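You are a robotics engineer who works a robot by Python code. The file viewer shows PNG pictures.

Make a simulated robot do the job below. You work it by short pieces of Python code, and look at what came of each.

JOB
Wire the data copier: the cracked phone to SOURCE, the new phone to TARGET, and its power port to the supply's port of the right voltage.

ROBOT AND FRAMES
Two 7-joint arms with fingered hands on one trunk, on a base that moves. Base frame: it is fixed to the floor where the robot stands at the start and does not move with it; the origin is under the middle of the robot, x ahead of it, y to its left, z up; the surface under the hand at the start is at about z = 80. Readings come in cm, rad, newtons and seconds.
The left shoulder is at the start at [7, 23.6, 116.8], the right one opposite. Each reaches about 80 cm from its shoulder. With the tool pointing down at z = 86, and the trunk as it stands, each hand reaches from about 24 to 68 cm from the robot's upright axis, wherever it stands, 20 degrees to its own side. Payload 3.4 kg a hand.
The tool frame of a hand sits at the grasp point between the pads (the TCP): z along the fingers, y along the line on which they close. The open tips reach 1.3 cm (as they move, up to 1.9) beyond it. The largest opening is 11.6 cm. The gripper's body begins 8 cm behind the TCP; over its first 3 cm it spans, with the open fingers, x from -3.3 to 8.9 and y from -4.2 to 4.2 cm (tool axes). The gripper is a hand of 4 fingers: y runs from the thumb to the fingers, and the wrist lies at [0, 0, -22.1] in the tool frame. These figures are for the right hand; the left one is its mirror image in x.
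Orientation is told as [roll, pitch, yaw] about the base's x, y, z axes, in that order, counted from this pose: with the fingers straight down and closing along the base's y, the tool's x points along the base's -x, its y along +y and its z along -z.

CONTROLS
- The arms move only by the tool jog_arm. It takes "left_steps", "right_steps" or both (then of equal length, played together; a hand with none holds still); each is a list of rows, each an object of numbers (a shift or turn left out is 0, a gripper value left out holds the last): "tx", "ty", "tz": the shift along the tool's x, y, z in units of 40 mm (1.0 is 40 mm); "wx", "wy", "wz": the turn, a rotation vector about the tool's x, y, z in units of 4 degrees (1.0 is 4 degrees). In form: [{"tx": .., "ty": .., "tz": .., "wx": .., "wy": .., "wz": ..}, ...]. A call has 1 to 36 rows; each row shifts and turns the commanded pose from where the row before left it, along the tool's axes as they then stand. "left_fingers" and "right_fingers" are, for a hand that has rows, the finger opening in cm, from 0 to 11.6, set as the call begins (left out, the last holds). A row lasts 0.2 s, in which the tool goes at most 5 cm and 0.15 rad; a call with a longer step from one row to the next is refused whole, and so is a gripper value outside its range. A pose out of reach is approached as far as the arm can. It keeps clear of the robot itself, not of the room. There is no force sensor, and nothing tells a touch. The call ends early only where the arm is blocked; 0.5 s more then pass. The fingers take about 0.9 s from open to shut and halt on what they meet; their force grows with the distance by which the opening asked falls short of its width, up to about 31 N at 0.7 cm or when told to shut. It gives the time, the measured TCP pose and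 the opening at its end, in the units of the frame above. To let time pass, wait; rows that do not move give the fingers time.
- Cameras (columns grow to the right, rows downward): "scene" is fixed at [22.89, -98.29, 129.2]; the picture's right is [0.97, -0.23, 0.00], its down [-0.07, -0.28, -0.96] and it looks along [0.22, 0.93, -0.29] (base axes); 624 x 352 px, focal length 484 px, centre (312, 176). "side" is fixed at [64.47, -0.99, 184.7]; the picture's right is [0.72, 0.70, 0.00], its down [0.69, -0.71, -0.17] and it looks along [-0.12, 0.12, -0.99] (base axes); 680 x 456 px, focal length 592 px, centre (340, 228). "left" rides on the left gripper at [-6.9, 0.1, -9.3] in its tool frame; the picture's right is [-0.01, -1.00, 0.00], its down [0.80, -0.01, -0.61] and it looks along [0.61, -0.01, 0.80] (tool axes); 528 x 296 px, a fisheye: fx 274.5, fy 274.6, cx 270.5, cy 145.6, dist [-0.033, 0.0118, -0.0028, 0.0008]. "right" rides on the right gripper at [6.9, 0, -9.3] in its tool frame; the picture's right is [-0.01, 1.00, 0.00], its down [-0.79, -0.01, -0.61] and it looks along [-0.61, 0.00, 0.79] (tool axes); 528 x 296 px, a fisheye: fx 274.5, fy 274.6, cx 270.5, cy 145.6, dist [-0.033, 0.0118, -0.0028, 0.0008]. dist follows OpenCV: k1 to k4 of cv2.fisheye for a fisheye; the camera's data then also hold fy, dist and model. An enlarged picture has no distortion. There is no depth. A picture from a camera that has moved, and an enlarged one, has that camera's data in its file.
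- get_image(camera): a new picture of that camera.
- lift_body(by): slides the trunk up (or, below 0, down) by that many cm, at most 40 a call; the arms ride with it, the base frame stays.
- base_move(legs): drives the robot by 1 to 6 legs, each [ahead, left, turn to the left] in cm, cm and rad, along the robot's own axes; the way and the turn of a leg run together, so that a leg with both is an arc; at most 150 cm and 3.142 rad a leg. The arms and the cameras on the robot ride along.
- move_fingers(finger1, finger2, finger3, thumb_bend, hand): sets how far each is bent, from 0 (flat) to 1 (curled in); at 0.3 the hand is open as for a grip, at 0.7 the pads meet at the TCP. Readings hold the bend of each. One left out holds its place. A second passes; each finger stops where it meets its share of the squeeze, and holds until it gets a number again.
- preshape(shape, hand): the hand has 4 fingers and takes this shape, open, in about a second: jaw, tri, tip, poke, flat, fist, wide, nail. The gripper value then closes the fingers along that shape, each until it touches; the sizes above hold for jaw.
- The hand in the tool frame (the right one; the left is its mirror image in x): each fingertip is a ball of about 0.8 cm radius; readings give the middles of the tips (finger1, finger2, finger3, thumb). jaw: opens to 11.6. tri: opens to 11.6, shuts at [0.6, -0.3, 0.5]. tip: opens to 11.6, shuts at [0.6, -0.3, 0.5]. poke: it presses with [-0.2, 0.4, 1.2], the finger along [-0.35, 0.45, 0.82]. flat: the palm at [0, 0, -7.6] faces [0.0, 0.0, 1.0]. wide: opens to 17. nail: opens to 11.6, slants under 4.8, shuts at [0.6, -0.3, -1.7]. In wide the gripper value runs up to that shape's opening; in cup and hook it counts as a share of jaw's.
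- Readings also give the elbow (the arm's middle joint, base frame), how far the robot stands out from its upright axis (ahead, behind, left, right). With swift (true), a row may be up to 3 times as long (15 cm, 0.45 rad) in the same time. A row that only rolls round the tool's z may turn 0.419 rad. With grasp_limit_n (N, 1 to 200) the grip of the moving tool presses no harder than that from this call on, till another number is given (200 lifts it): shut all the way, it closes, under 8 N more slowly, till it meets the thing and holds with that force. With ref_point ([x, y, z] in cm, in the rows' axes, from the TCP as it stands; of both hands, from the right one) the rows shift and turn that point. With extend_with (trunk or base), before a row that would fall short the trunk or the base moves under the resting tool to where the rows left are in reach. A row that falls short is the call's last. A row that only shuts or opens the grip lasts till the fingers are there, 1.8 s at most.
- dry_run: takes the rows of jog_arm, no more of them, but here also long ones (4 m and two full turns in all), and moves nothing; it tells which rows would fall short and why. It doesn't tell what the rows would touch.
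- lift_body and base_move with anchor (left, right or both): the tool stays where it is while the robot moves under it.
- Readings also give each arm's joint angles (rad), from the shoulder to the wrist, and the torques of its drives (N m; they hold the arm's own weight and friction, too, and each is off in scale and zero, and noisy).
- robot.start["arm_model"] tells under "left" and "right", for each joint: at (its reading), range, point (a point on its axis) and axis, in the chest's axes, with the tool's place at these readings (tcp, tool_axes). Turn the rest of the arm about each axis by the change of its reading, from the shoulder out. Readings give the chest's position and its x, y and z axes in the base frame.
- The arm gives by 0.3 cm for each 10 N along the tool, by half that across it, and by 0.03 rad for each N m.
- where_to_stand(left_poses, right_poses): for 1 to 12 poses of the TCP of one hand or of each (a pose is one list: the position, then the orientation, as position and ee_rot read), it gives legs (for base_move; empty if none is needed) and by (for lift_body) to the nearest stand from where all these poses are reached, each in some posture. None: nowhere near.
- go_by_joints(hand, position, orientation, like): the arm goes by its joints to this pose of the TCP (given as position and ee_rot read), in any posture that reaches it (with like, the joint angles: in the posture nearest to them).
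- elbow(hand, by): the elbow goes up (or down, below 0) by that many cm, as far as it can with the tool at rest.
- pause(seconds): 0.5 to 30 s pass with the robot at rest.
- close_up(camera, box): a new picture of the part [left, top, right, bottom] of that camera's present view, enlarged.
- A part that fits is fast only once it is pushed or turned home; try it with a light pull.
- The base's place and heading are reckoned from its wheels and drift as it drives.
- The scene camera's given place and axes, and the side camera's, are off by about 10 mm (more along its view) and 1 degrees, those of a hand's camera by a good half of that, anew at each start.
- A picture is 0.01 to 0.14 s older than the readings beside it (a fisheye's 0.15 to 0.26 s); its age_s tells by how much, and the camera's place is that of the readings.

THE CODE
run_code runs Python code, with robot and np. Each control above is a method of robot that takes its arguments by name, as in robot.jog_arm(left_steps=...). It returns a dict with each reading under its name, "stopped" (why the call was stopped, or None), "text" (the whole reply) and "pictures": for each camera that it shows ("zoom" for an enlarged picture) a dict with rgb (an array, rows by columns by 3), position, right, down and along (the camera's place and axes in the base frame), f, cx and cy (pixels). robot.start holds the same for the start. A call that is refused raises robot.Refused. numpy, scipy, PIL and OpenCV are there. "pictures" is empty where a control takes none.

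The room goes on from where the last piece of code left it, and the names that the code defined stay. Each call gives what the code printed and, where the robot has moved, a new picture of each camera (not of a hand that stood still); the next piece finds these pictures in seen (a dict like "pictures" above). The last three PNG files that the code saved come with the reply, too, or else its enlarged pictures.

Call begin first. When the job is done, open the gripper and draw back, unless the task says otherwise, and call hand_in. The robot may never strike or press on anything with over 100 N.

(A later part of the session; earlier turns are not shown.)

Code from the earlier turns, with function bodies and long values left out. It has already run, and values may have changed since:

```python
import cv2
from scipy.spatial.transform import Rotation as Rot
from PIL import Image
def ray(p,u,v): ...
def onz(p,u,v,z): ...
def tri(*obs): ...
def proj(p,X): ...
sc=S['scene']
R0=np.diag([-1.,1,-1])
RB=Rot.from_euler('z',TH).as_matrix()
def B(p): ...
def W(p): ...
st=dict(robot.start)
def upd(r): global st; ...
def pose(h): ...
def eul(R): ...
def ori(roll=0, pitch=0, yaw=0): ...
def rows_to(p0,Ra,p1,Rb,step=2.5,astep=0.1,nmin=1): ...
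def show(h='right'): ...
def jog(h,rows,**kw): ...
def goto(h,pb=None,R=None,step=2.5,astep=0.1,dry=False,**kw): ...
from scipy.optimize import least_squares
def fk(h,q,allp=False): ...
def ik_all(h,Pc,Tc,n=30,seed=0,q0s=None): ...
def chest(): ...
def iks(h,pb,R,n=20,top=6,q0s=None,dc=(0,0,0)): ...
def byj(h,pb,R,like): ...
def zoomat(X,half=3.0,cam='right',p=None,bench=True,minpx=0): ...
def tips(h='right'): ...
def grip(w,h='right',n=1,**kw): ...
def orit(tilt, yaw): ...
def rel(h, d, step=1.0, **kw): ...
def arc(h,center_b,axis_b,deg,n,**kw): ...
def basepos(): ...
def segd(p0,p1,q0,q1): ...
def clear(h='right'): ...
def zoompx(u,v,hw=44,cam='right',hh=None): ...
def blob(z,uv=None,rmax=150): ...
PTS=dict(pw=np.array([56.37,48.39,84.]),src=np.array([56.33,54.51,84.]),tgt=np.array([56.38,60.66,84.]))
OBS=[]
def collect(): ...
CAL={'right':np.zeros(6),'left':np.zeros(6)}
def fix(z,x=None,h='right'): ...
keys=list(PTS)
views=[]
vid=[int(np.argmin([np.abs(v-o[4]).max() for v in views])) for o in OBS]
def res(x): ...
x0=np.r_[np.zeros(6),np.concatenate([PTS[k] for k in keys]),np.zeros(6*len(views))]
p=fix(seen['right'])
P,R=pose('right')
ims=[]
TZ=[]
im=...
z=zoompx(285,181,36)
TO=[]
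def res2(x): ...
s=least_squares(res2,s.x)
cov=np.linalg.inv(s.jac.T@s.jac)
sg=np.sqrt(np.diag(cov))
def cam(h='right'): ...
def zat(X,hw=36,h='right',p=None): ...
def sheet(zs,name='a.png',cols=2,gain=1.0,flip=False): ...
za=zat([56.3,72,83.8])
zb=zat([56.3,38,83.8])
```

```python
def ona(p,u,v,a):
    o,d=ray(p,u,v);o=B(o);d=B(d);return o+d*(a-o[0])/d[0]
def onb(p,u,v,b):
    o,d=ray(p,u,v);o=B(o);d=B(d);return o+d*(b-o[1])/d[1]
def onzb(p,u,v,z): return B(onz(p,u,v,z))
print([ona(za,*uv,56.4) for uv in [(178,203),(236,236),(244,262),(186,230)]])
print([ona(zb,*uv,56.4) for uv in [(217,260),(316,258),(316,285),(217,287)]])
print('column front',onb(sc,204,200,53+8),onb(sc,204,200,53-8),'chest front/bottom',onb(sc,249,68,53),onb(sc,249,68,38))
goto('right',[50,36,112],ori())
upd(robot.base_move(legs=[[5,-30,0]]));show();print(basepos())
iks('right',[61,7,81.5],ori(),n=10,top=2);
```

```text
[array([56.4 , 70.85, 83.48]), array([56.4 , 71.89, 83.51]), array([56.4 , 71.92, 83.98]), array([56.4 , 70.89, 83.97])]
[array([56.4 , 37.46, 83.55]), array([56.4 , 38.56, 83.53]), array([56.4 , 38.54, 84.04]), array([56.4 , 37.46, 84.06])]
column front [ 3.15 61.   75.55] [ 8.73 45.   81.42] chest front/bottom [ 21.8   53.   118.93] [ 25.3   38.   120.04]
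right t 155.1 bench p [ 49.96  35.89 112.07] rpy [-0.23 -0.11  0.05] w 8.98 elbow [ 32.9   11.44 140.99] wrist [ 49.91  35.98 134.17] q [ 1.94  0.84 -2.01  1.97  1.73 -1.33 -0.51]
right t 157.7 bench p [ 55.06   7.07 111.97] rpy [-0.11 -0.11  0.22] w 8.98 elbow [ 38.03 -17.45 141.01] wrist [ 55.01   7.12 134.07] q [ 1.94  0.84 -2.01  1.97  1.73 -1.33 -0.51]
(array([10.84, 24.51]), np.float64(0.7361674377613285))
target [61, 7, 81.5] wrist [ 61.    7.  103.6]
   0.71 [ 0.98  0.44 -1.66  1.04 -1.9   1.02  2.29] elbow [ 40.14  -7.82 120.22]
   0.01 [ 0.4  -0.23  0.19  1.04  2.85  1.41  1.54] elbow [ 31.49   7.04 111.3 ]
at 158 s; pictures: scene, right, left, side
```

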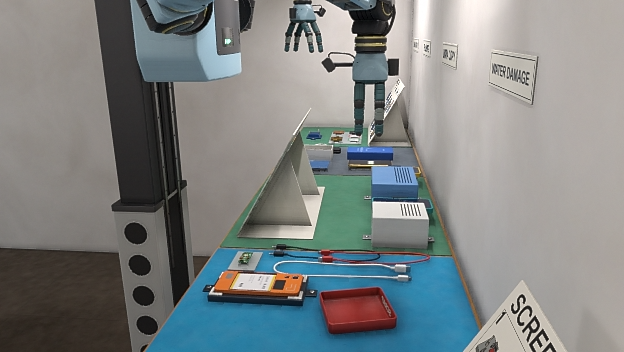

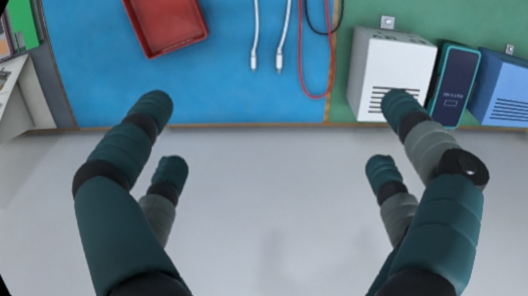

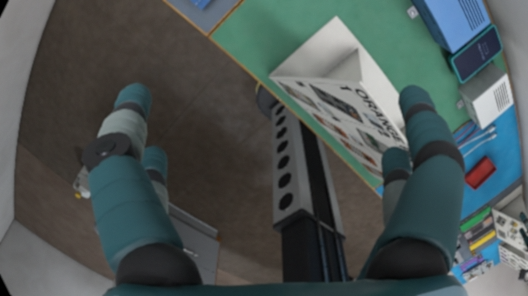

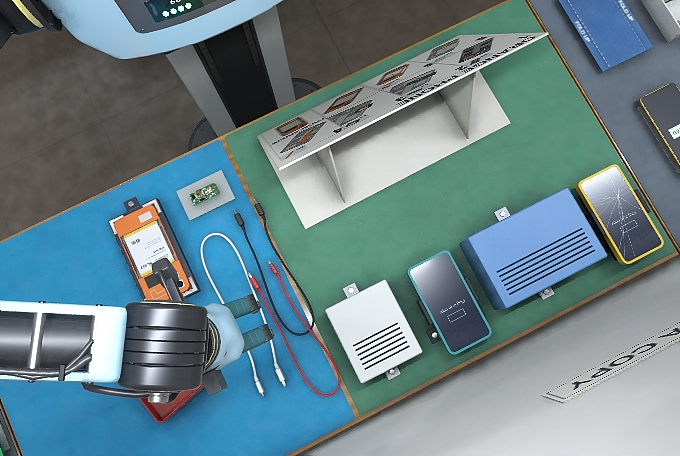

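```python
goto('right',[57,5,95],ori());clear()
Z=[]
for pb,o in [([56,5,87],(0,0,0)),([66,5,87],(0,0,0)),([62,2,88],(0,0,60))]:
    goto('right',pb,ori(*o));p=cam()
    Z+= [zat([63,3,80.8],p=p),zat([63,7.2,80.8],p=p)]
sheet([Z[0],Z[2],Z[4],Z[1],Z[3],Z[5]],cols=3)
```

```text
right t 159.6 bench p [57.15  4.98 95.27] rpy [-0.17  0.    0.22] w 8.98 elbow [ 41.14 -15.25 133.87] wrist [ 57.15   5.04 117.37] q [ 1.57  0.73 -2.14  1.7   1.49 -1.01 -0.57]
to sign top: forearm axis 28.1  hand axis 25.8
right t 160.9 bench p [55.73  5.09 86.76] rpy [ 0.4   0.06 -0.07] w 8.98 elbow [ 41.44 -13.3  129.01] wrist [ 55.75   4.93 108.86] q [ 1.37  0.64 -2.15  1.54  1.4  -0.87 -0.55]
right t 162.5 bench p [66.3   4.91 86.89] rpy [-0.23  0.06 -0.01] w 8.98 elbow [ 43.23  -7.13 126.06] wrist [ 66.33   5.   108.99] q [ 1.26  0.4  -1.97  0.94  1.64 -0.98 -0.98]
right t 165.2 bench p [61.89  1.9  88.21] rpy [-0.17 -0.06 59.87] w 8.98 elbow [ 41.52 -12.51 128.31] wrist [ 61.82   1.92 110.31] q [ 1.32  0.62 -2.02  1.29  1.52 -0.95 -1.87]
at 165 s; pictures: scene, right, side, a.png
```

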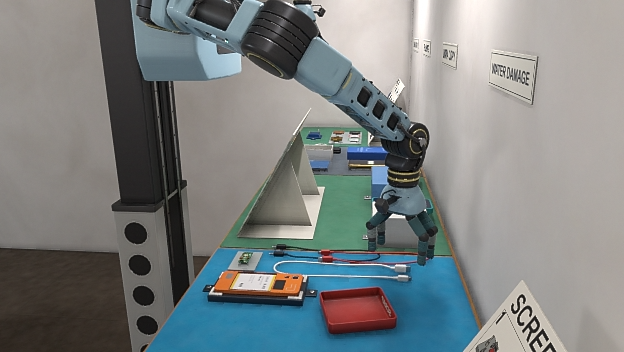

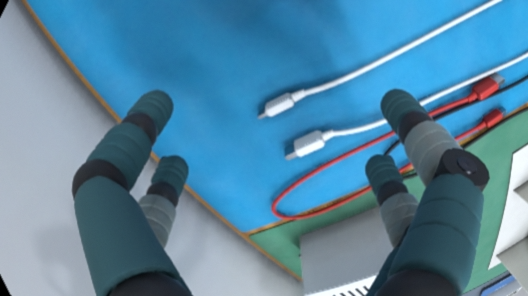

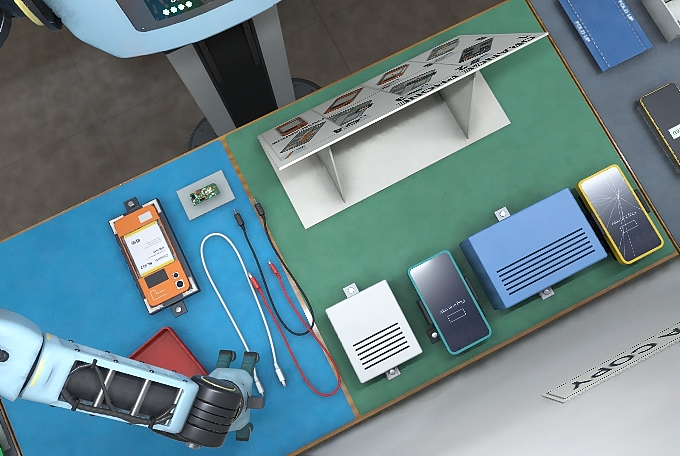

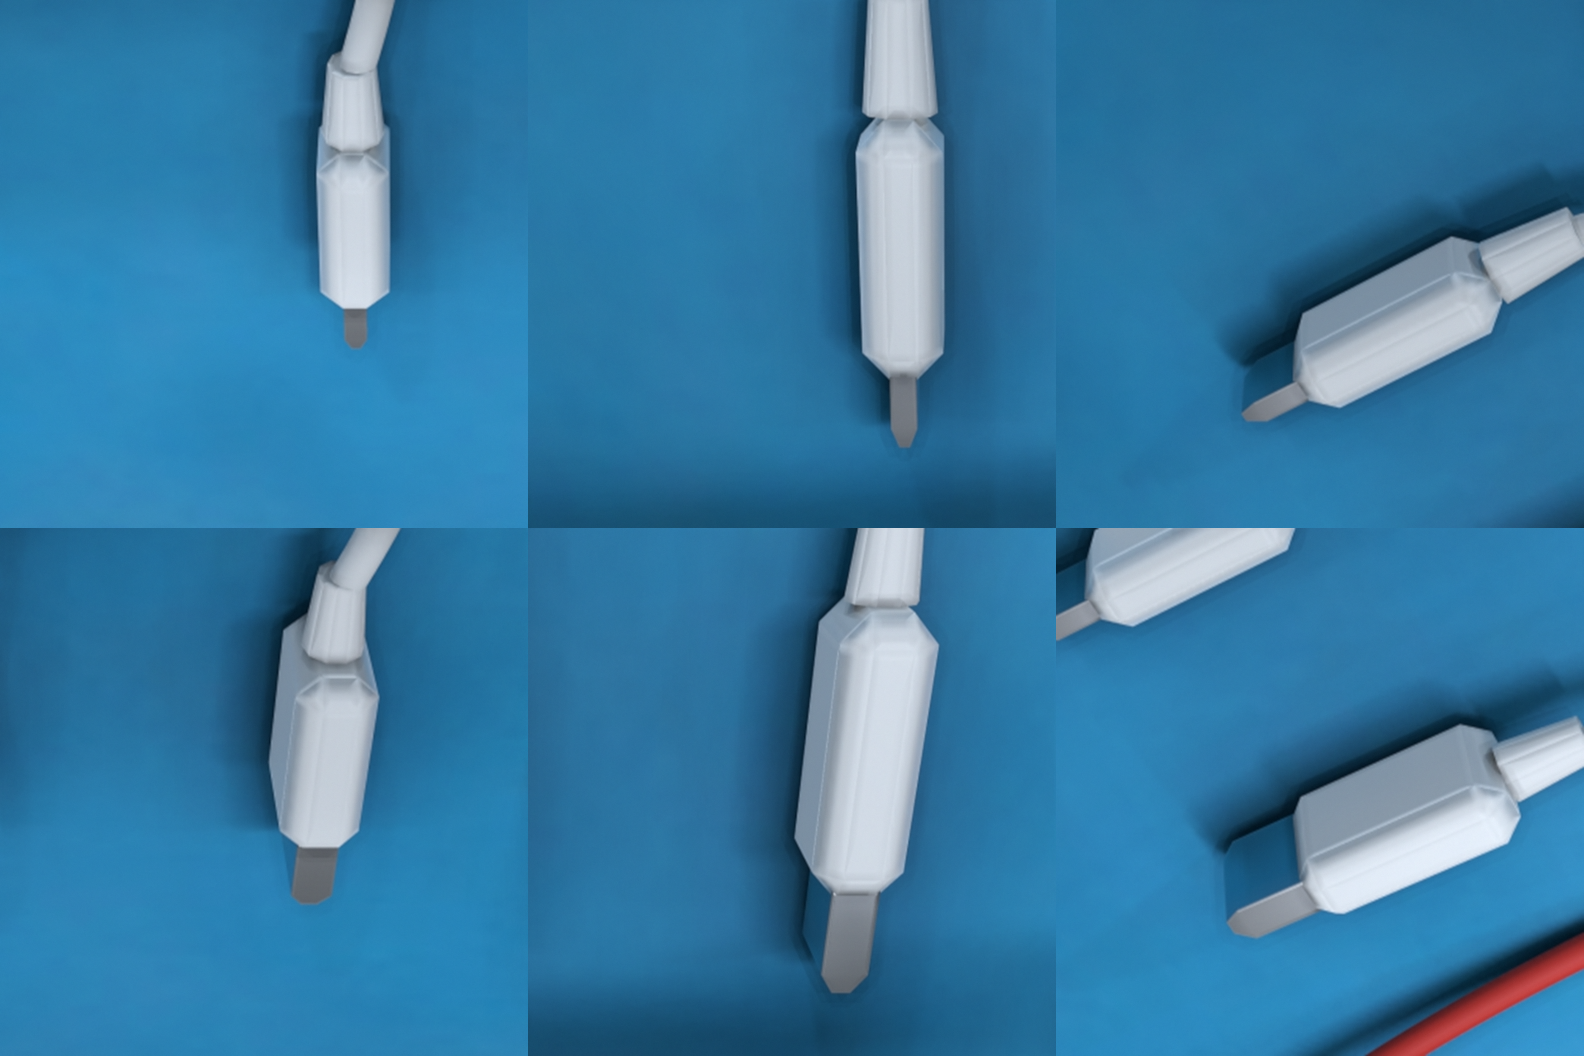

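```python
def trib(*o):
    X,e=tri(*o);return B(X),e
print('C tip',trib((Z[0],356,347),(Z[2],377,446),(Z[4],187,415)))
print('C top rear',trib((Z[0],352,172),(Z[2],375,156),(Z[4],420,298)))
print('C top front',trib((Z[0],355,306),(Z[2],376,360),(Z[4],268,378)))
print('A tip',trib((Z[1],310,374),(Z[3],315,464),(Z[5],176,397)))
print('A top rear',trib((Z[1],341,175),(Z[3],364,120),(Z[5],433,283)))
print('A top front',trib((Z[1],319,317),(Z[3],332,350),(Z[5],272,358)))
print('A side low rear',trib((Z[1],284,102),(Z[3],291,94),(Z[5],405,196)))
print('A side low front',trib((Z[1],269,235),(Z[3],267,310),(Z[5],247,269)))
print('A side up rear',trib((Z[1],297,169),(Z[3],312,114),(Z[5],413,256)))
print('A side up other',trib((Z[1],379,168),(Z[3],410,117),(Z[5],454,314)))
```

```text
C tip (array([64.46,  3.92, 80.86]), [0.08, 0.01, 0.08])
C top rear (array([61.84,  3.97, 80.85]), [0.07, 0.04, 0.05])
C top front (array([63.54,  3.92, 81.06]), [0.03, 0.03, 0.02])
A tip (array([64.47,  7.96, 81.25]), [0.08, 0.03, 0.07])
A top rear (array([61.44,  7.99, 81.27]), [0.03, 0.02, 0.02])
A top front (array([63.31,  7.92, 81.44]), [0.04, 0.04, 0.03])
A side low rear (array([61.4 ,  7.55, 80.17]), [0.07, 0.03, 0.06])
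A side low front (array([63.3 ,  7.52, 80.21]), [0.08, 0.03, 0.07])
A side up rear (array([61.43,  7.56, 81.22]), [0.06, 0.01, 0.07])
A side up other (array([61.4 ,  8.4 , 81.29]), [0.08, 0.04, 0.07])
at 165 s; pictures: none, as the robot has not moved
```

```python
ZT=79.95
grip(4)
goto('right',[60.45,9.1,88],ori());
goto('right',[60.45,9.1,83.5],ori(),step=1.5)
goto('right',[60.45,9.1,82.1],ori(),step=0.5)
z0=fix(zoompx(276,175,60))
rel('right',[0,1.3,0],step=0.15)
z1=fix(zoompx(276,175,60))
sheet([z0,z1])
```

```text
jaw w 3.57 bend [0.59, 0.59, 0.59, 0.57] tips [[1.91, 2.31, 0.42], [-1.89, 2.42, 0.38], [-1.93, -2.49, 0.36], [1.88, -2.49, 0.41]]
right t 169.4 bench p [60.35  9.08 87.95] rpy [-0.17 -0.17  0.16] w 4.11 elbow [ 43.15  -9.25 127.63] wrist [ 60.29   9.14 110.05] q [ 1.33  0.49 -2.03  1.33  1.47 -0.97 -0.63]
right t 170.6 bench p [60.46  9.33 83.41] rpy [0.11 0.29 0.11] w 4.11 elbow [ 42.94  -7.04 124.64] wrist [ 60.57   9.28 105.51] q [ 1.22  0.4  -2.03  1.15  1.49 -0.9  -0.71]
right t 171.8 bench p [60.57  9.14 82.2 ] rpy [ 0.11 -0.11 -0.41] w 4.11 elbow [ 42.87  -6.73 123.9 ] wrist [ 60.53   9.1  104.3 ] q [ 1.19  0.39 -2.03  1.1   1.49 -0.88 -0.72]
right t 173.9 bench p [60.43 10.33 82.24] rpy [ 0.11 -0.11 -0.3 ] w 4.11 elbow [ 42.73  -5.9  123.87] wrist [ 60.39  10.29 104.34] q [ 1.19  0.36 -2.02  1.09  1.48 -0.89 -0.7 ]
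at 174 s; pictures: scene, right, side, a.png
```

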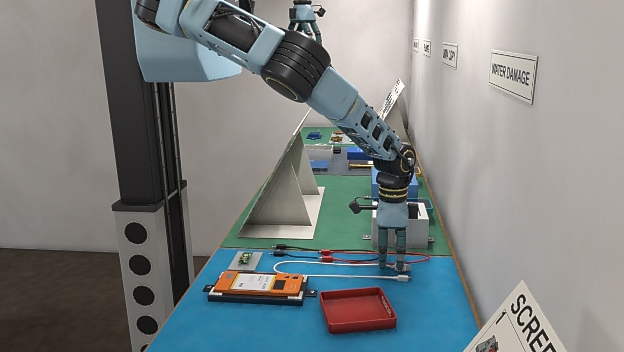

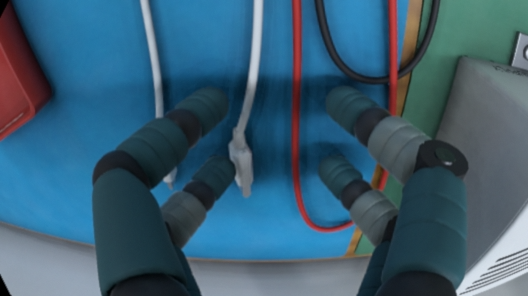

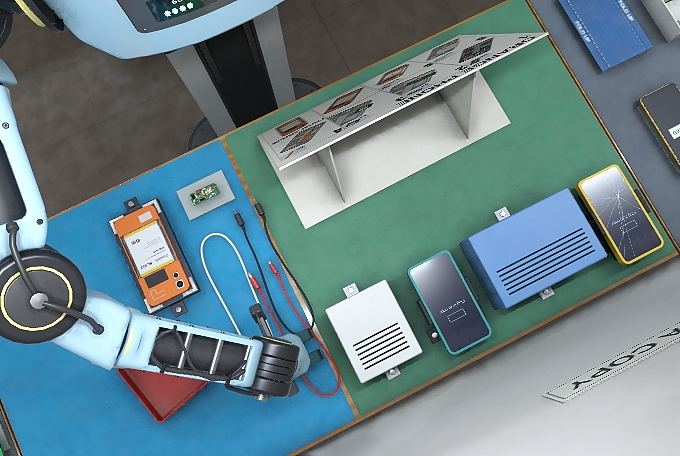

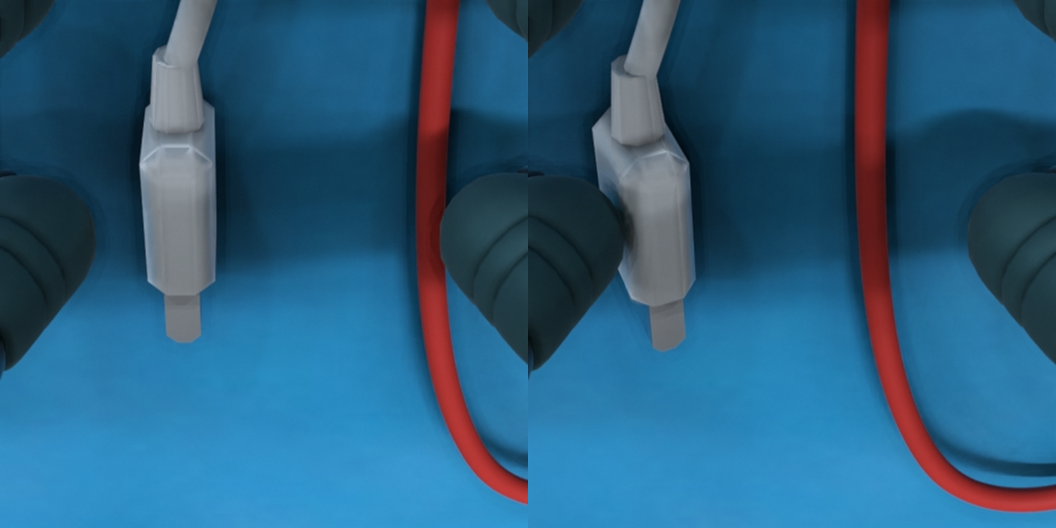

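```python
zs=[]
for d in ([0,0.5,-0.1],[0,0.5,-0.05],[0,0.5,0]):
    rel('right',d,step=0.15);zs.append(fix(zoompx(256,175,60)))
sheet(zs,cols=3)
```

```text
right t 175.2 bench p [60.43 10.75 82.09] rpy [ 0.11 -0.11 -0.41] w 4.11 elbow [ 42.91  -5.41 123.6 ] wrist [ 60.39  10.7  104.19] q [ 1.18  0.34 -2.02  1.07  1.48 -0.89 -0.7 ]
right t 176.6 bench p [60.47 11.18 82.02] rpy [ 0.11 -0.17 -0.41] w 4.11 elbow [ 42.83  -5.13 123.21] wrist [ 60.41  11.13 104.12] q [ 1.18  0.33 -2.02  1.06  1.48 -0.89 -0.69]
right t 178.1 bench p [60.49 11.61 82.15] rpy [ 0.   -0.17 -0.41] w 4.12 elbow [ 43.04  -4.67 123.2 ] wrist [ 60.43  11.61 104.25] q [ 1.17  0.32 -2.02  1.06  1.47 -0.9  -0.69]
at 178 s; pictures: scene, right, side, a.png
```

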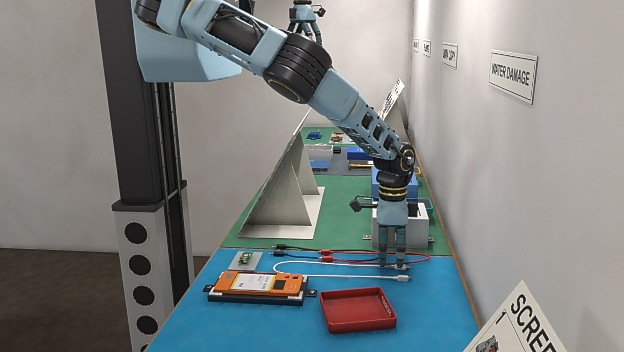

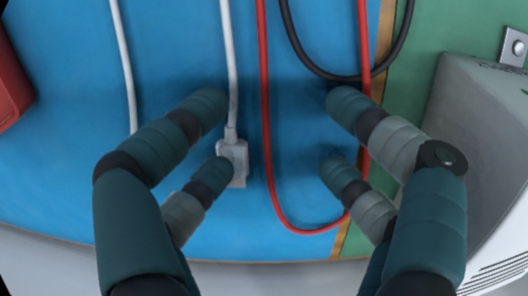

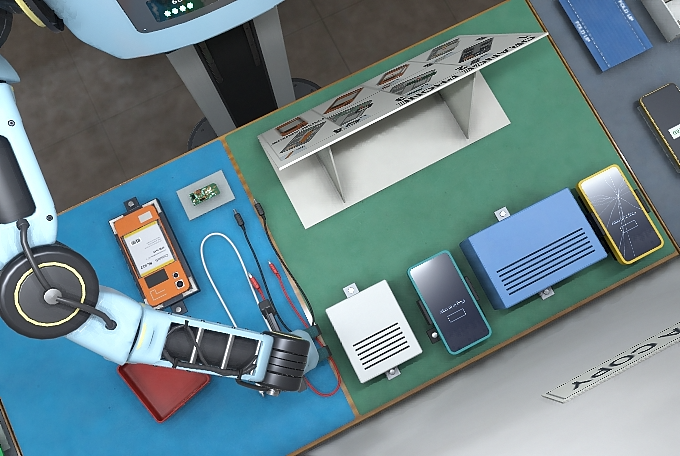

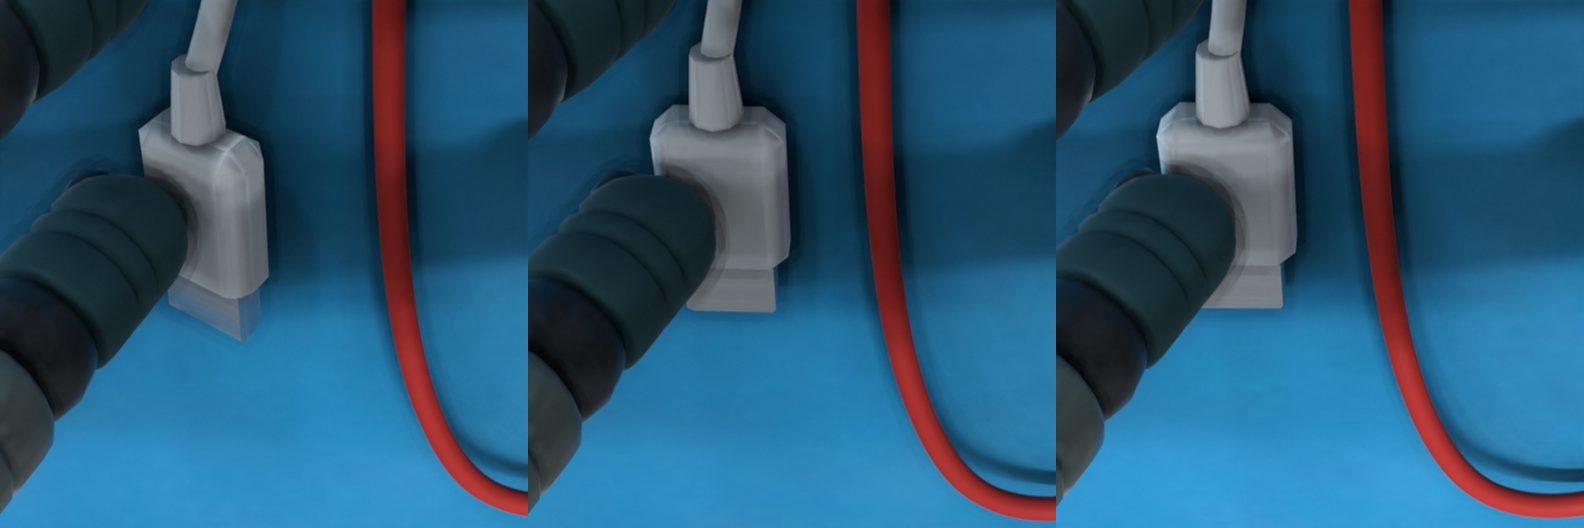

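```python
rel('right',[0,0,2],step=0.3)
rel('right',[0,-2.4,0],step=1)
upd(robot.pause(seconds=2))
z=fix(zoompx(276,150,70));sheet([z])
```

```text
right t 179.9 bench p [60.5  11.57 83.96] rpy [ 0.11 -0.17 -0.41] w 4.08 elbow [ 43.56  -5.59 124.92] wrist [ 60.43  11.52 106.06] q [ 1.23  0.35 -2.04  1.14  1.48 -0.91 -0.65]
right t 181.0 bench p [60.69  9.35 84.02] rpy [ 0.23 -0.11 -0.3 ] w 4.08 elbow [ 42.78  -7.15 125.14] wrist [ 60.64   9.27 106.12] q [ 1.23  0.41 -2.03  1.16  1.48 -0.9  -0.69]
at 183 s; pictures: scene, right, side, a.png
```

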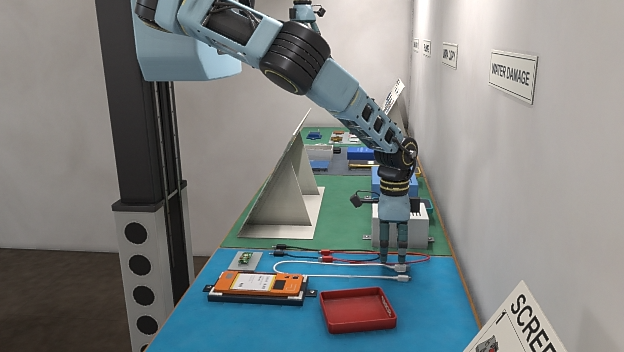

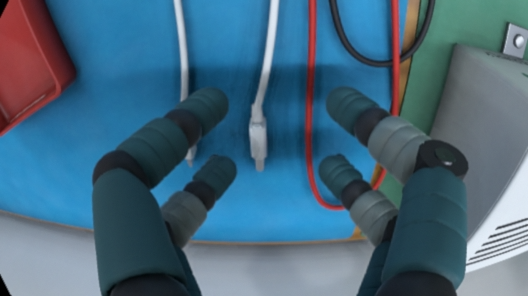

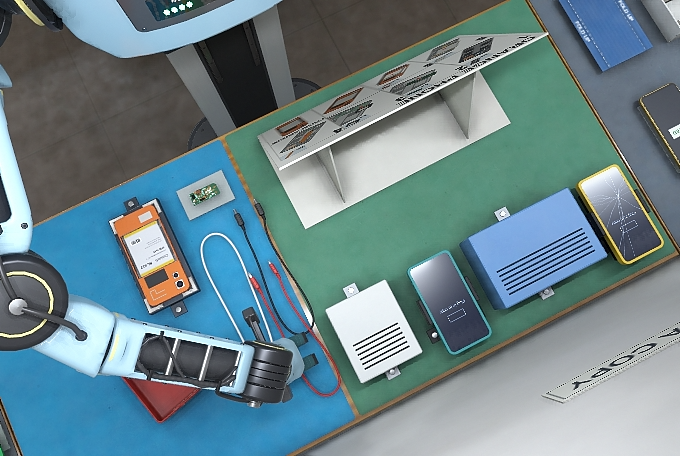

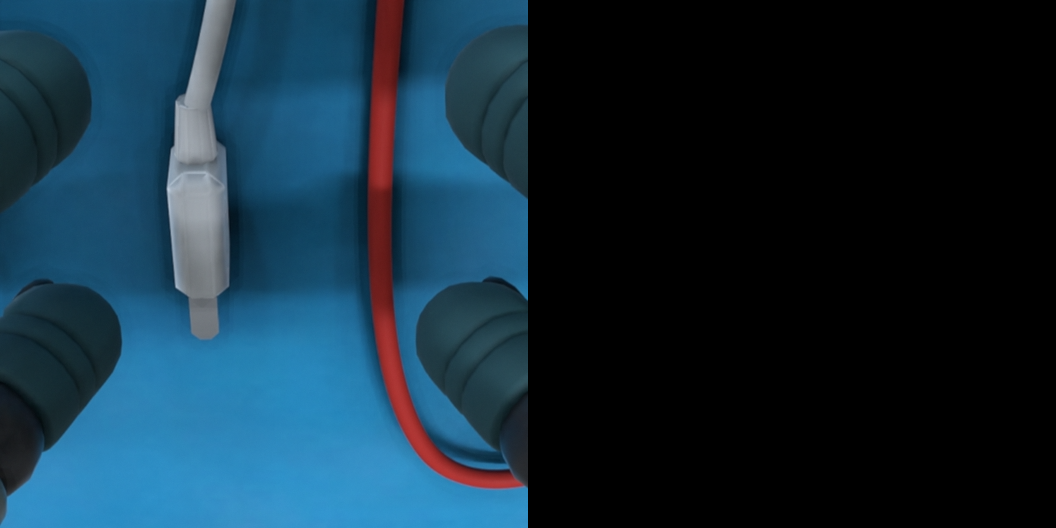

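```python
EST={}
def reset_est(h='right'): EST[h]=pose(h)
def blend(h,k=0.25):
    p,R=EST[h];pm,Rm=pose(h)
    if np.linalg.norm(pm-p)>0.8: print('  (off by',B(pm-p),')');k=1.0 if np.linalg.norm(pm-p)>1.5 else k
    EST[h]=(p+k*(pm-p),Rot.from_rotvec(k*Rot.from_matrix(Rm@R.T).as_rotvec()).as_matrix()@R)
def mv(pb=None,R=None,d=None,h='right',step=2.0,astep=0.08,k=0.25,w=None,quiet=False,nmin=1,**kw):
    p0,Ra=EST[h]
    p1=p0.copy() if pb is None else W(pb)
    if d is not None: p1=p1+W(d)
    Rb=Ra if R is None else R
    rows=rows_to(p0,Ra,p1,Rb,step,astep,nmin)
    if w is not None: kw[h+'_fingers']=float(w)
    r=jog(h,rows,**kw);EST[h]=(p1,Rb)
    e=B(pose(h)[0]-p1);blend(h,k)
    if not quiet:
        p,R_=EST[h];print('est',B(p),Rot.from_matrix(RB.T@R_@R0.T).as_euler('xyz',degrees=True),'dev',e,'w',st[h+'_gripper_width'],'elb',B(st[h+'_elbow']).round(0),'q7 %.2f'%st[h+'_joint angles'][6])
    return r
def E(h='right'): return B(EST[h][0])
def smooth(z,h='right'):
    # picture data re-based on the filtered pose
    pm,Rm=pose(h);p,R=EST[h];Q=R@Rm.T;o=dict(z)
    o['position']=p+Q@(z['position']-pm)
    for k in('right','down','along'): o[k]=Q@z[k]
    return o
def zpx(u,v,hw=36,h='right'): return smooth(fix(zoompx(u,v,hw,h),h=h),h)
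reset_est()
for i in range(4): mv(d=[0,0,0.3*(-1)**i],k=1/(i+2))
z=zpx(260,140,36);sheet([z],cols=1)
```

```text
est [60.65  9.37 84.29] [ 0.11 -0.11 -0.41] dev [-0.08  0.07 -0.04] w 4.08 elb [ 43.  -7. 125.] q7 -0.68
est [60.63  9.31 84.02] [ 0.11 -0.11 -0.41] dev [-0.05 -0.17  0.08] w 4.08 elb [ 43.  -7. 125.] q7 -0.69
est [60.6   9.3  84.29] [ 0.11 -0.11 -0.41] dev [-0.14 -0.02 -0.12] w 4.08 elb [ 43.  -8. 125.] q7 -0.69
est [60.56  9.29 83.99] [ 0.11 -0.11 -0.41] dev [-0.16 -0.07  0.03] w 4.08 elb [ 43.  -7. 125.] q7 -0.69
at 186 s; pictures: scene, side, a.png
```

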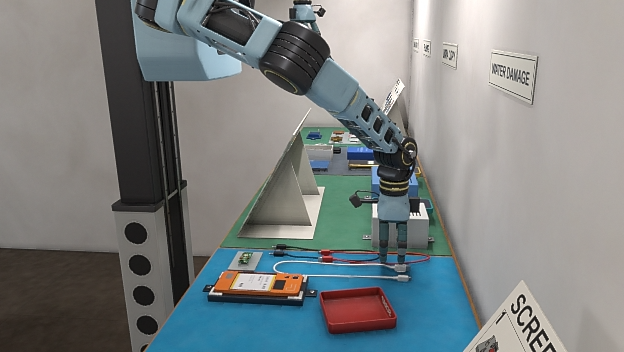

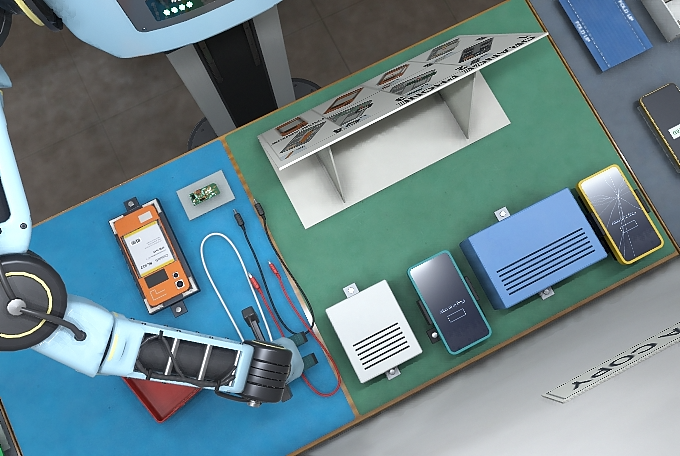

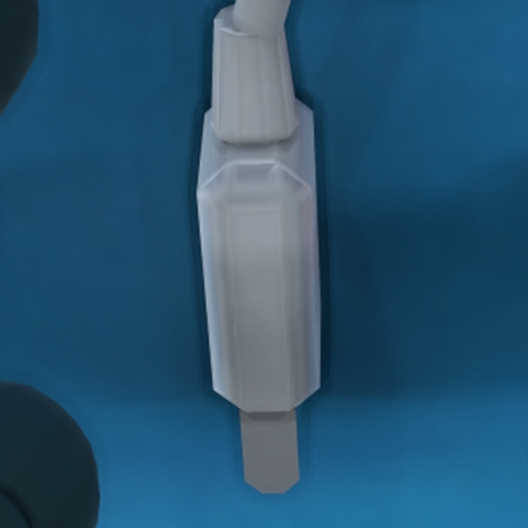

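```python
r_=onzb(z,253,195,81.47);f_=onzb(z,268,408,81.47);print(r_,f_,np.degrees(np.arctan2(*(f_-r_)[1::-1])))
grip(2.0,grasp_limit_n=8)
pb0=(r_[1]+f_[1])/2
mv([f_[0]+0.25-1.5-1.9,pb0+0.3,84],ori())
mv(d=[0,0,82.1-84],step=0.5);tips()
zs=[zpx(276,175,50)]
mv(d=[0,1.0,0],step=0.15);zs.append(zpx(276,175,50))
mv(d=[0,0.9,-0.05],step=0.15);zs.append(zpx(276,175,50))
sheet(zs,cols=3)
```

```text
[61.43  8.29 81.47] [63.48  8.33 81.47] 0.974937113644278
jaw w 1.99 bend [0.65, 0.65, 0.66, 0.63] tips [[1.89, 1.64, 0.39], [-1.86, 1.43, 0.4], [-1.98, -1.54, 0.39], [1.86, -1.78, 0.33]]
est [60.32  8.57 84.  ] [ 0.01 -0.01  0.06] dev [-0.04 -0.17  0.  ] w 2.0 elb [ 43.  -8. 125.] q7 -0.70
est [60.3   8.59 82.1 ] [ 0.03 -0.03  0.1 ] dev [-0.08  0.08  0.02] w 2.0 elb [ 43.  -7. 124.] q7 -0.73
jaw w 2.0 bend [0.63, 0.63, 0.63, 0.63] tips [[1.78, 1.77, 0.41], [-1.86, 1.89, 0.36], [-1.92, -1.8, 0.49], [1.91, -1.82, 0.52]]
est [60.31  9.6  82.11] [ 0.   -0.03  0.1 ] dev [0.04 0.04 0.04] w 2.0 elb [ 43.  -6. 124.] q7 -0.72
est [60.29 10.5  82.06] [-0.01 -0.04  0.1 ] dev [-0.06  0.03 -0.03] w 1.98 elb [ 42.  -6. 123.] q7 -0.71
at 193 s; pictures: scene, right, side, a.png
```

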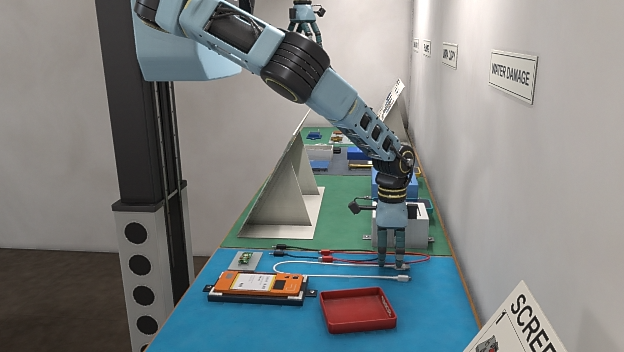

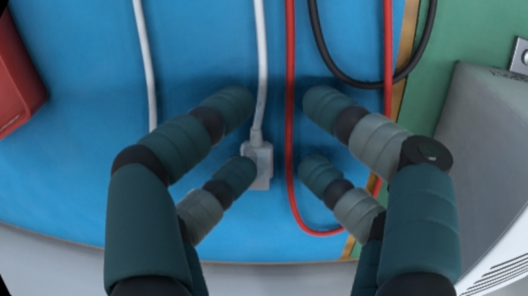

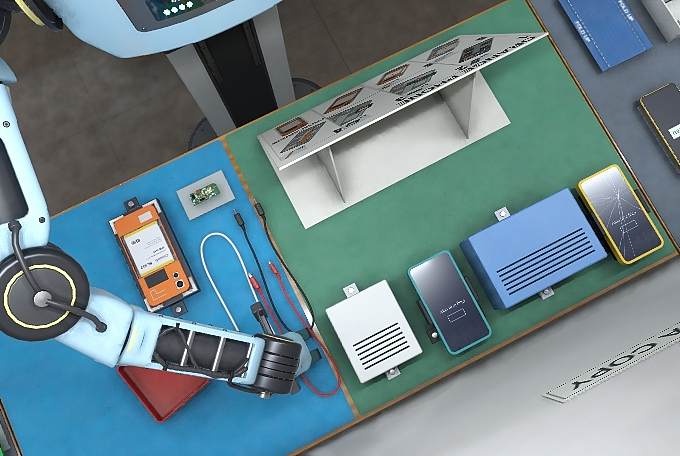

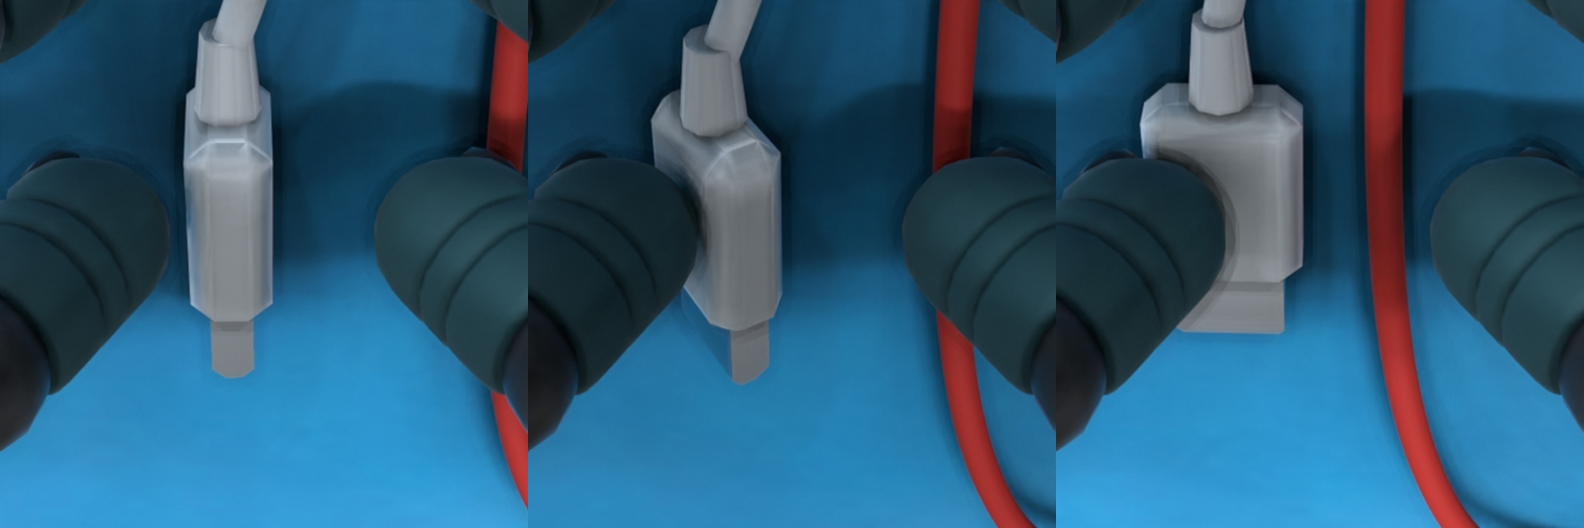

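```python
mv(d=[0,-1.9,0.05],step=0.2)
z=zpx(276,175,50);sheet([z],cols=1)
```

```text
est [60.27  8.6  82.11] [ 0.01 -0.04  0.13] dev [-0.09 -0.01  0.03] w 2.01 elb [ 43.  -7. 124.] q7 -0.73
at 196 s; pictures: scene, right, side, a.png
```

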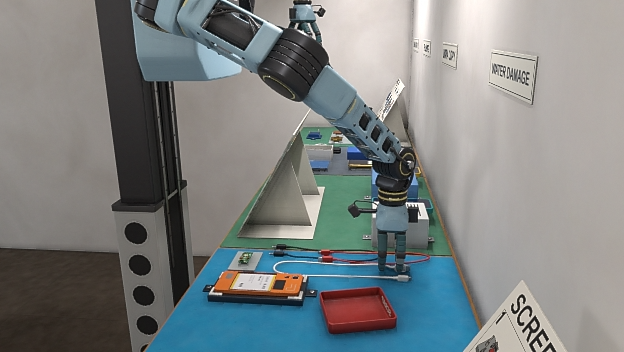

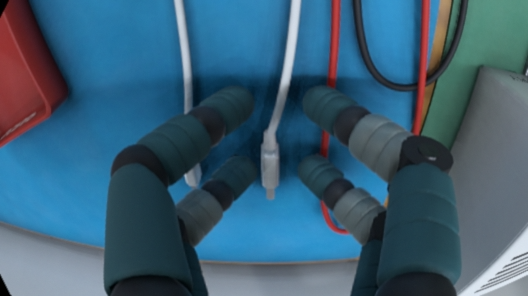

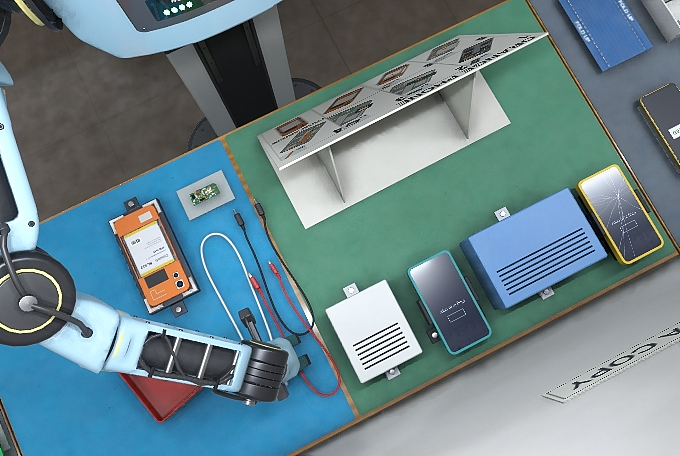

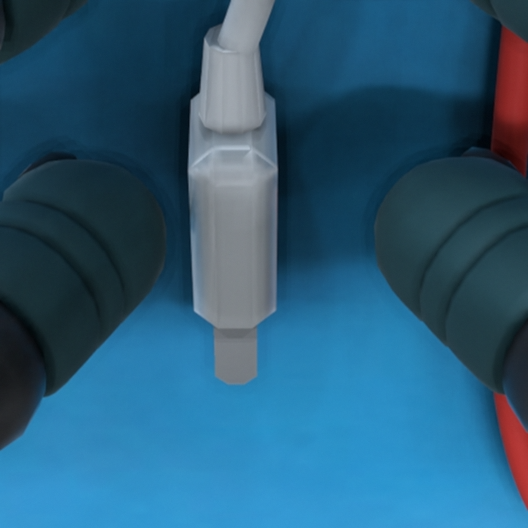

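```python
mv(d=[0,-2.65,-0.05],step=0.15);zs=[zpx(276,175,50)]
grip(1.1);zs.append(zpx(276,175,50))
sheet(zs)
```

```text
est [60.28  5.94 82.09] [ 0.02 -0.05  0.12] dev [ 0.05 -0.04  0.12] w 2.01 elb [ 42.  -9. 124.] q7 -0.78
jaw w 0.92 bend [0.71, 0.71, 0.71, 0.68] tips [[1.91, 0.67, 0.17], [-1.88, 0.66, 0.15], [-1.97, -0.71, 0.21], [1.86, -0.82, 0.35]]
at 201 s; pictures: scene, right, side, a.png
```

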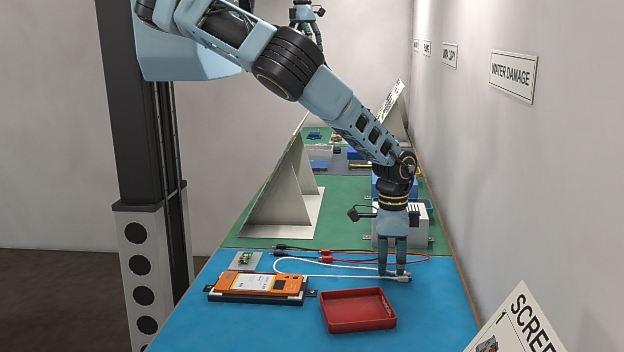

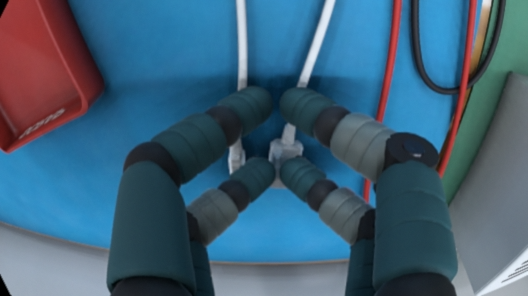

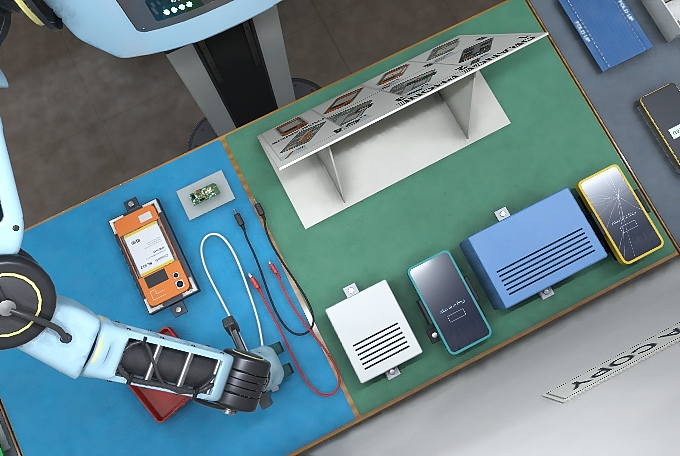

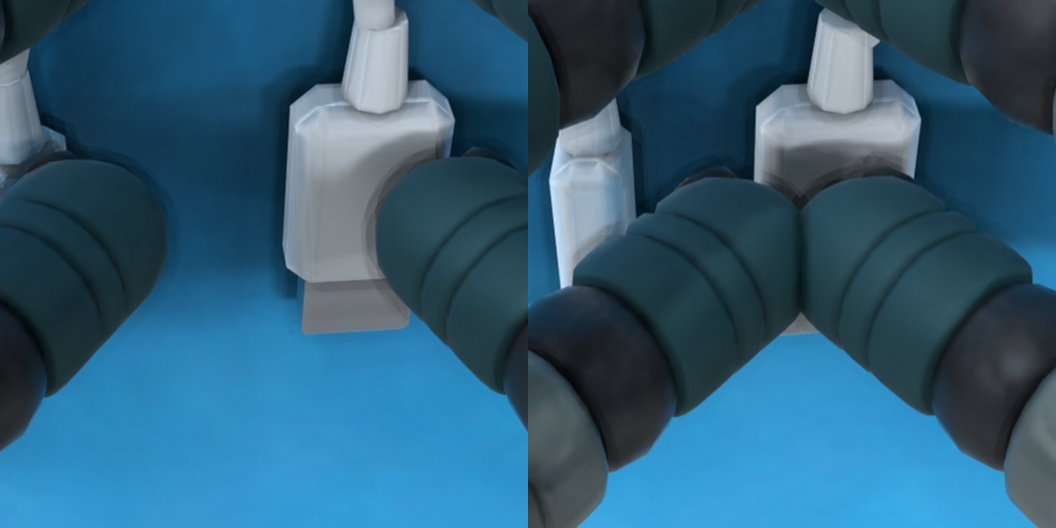

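```python
upd(robot.pause(seconds=1));tips()
sheet([zpx(276,175,50)],cols=1)
```

```text
jaw w 1.07 bend [0.66, 0.66, 0.67, 0.66] tips [[1.91, 1.36, 0.54], [-1.9, 1.37, 0.53], [-1.88, -1.26, 0.4], [1.87, -1.35, 0.48]]
at 203 s; pictures: scene, side, a.png
```

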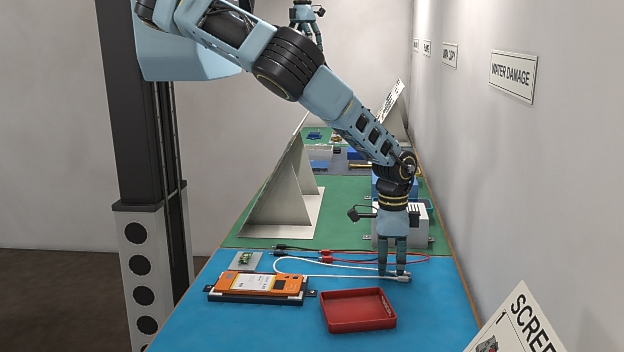

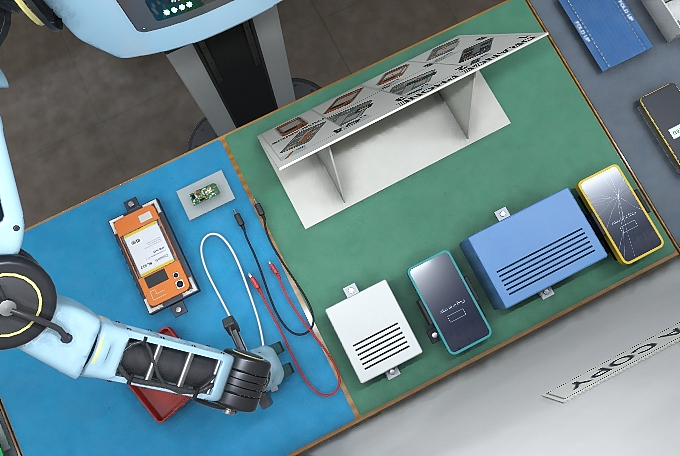

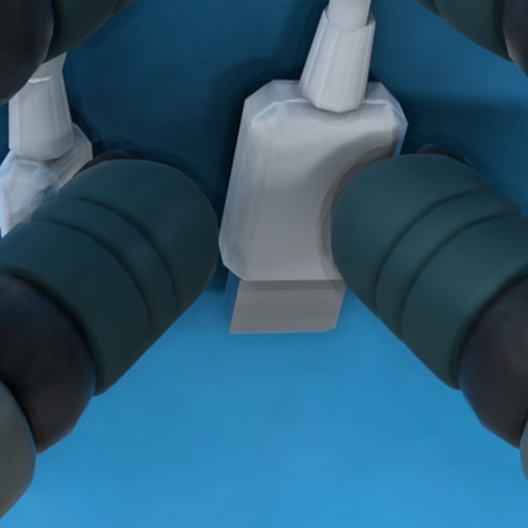

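```python
grip(0,grasp_limit_n=3);upd(robot.pause(seconds=0.5));tips()
sheet([zpx(276,165,50)],cols=1)
```

```text
jaw w 0.02 bend [0.7, 0.68, 0.71, 0.7] tips [[1.92, 0.71, 0.6], [-1.92, 1.13, 0.36], [-1.9, -0.51, 0.42], [1.77, -0.56, 0.58]]
jaw w 0.02 bend [0.7, 0.68, 0.71, 0.7] tips [[1.92, 0.71, 0.6], [-1.92, 1.13, 0.36], [-1.89, -0.42, 0.47], [1.77, -0.56, 0.58]]
at 205 s; pictures: scene, right, side, a.png
```

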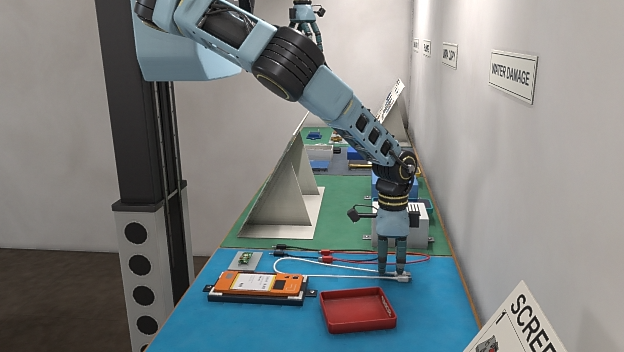

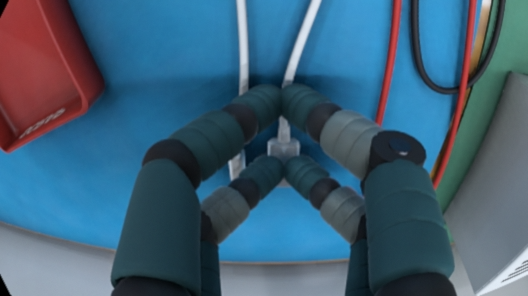

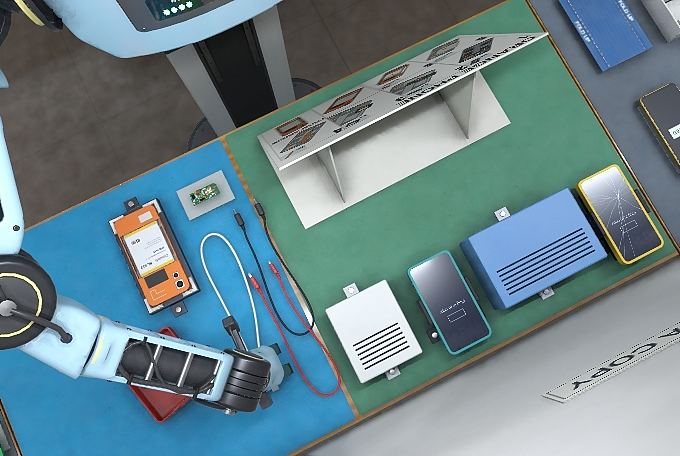

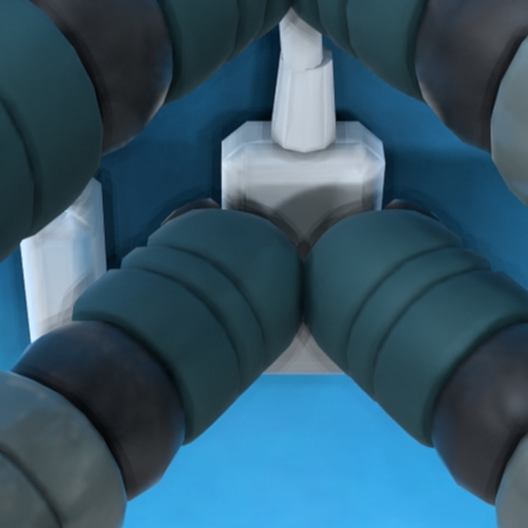

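```python
mv(d=[0,0,-0.12],k=0.1)
mv(d=[0,1.0,0],step=0.15,k=0.1);tips()
sheet([zpx(276,165,50)],cols=1)
```

```text
est [60.29  5.93 82.  ] [ 0.02 -0.05  0.12] dev [ 0.05 -0.06  0.23] w 0.02 elb [ 42.  -9. 124.] q7 -0.78
est [60.29  6.93 82.  ] [ 0.01 -0.05  0.12] dev [-0.02 -0.04  0.05] w 0.02 elb [ 42.  -8. 124.] q7 -0.76
jaw w 0.02 bend [0.7, 0.69, 0.71, 0.7] tips [[1.92, 0.71, 0.6], [-1.9, 0.93, 0.38], [-1.91, -0.46, 0.47], [1.77, -0.56, 0.58]]
at 209 s; pictures: scene, right, side, a.png
```

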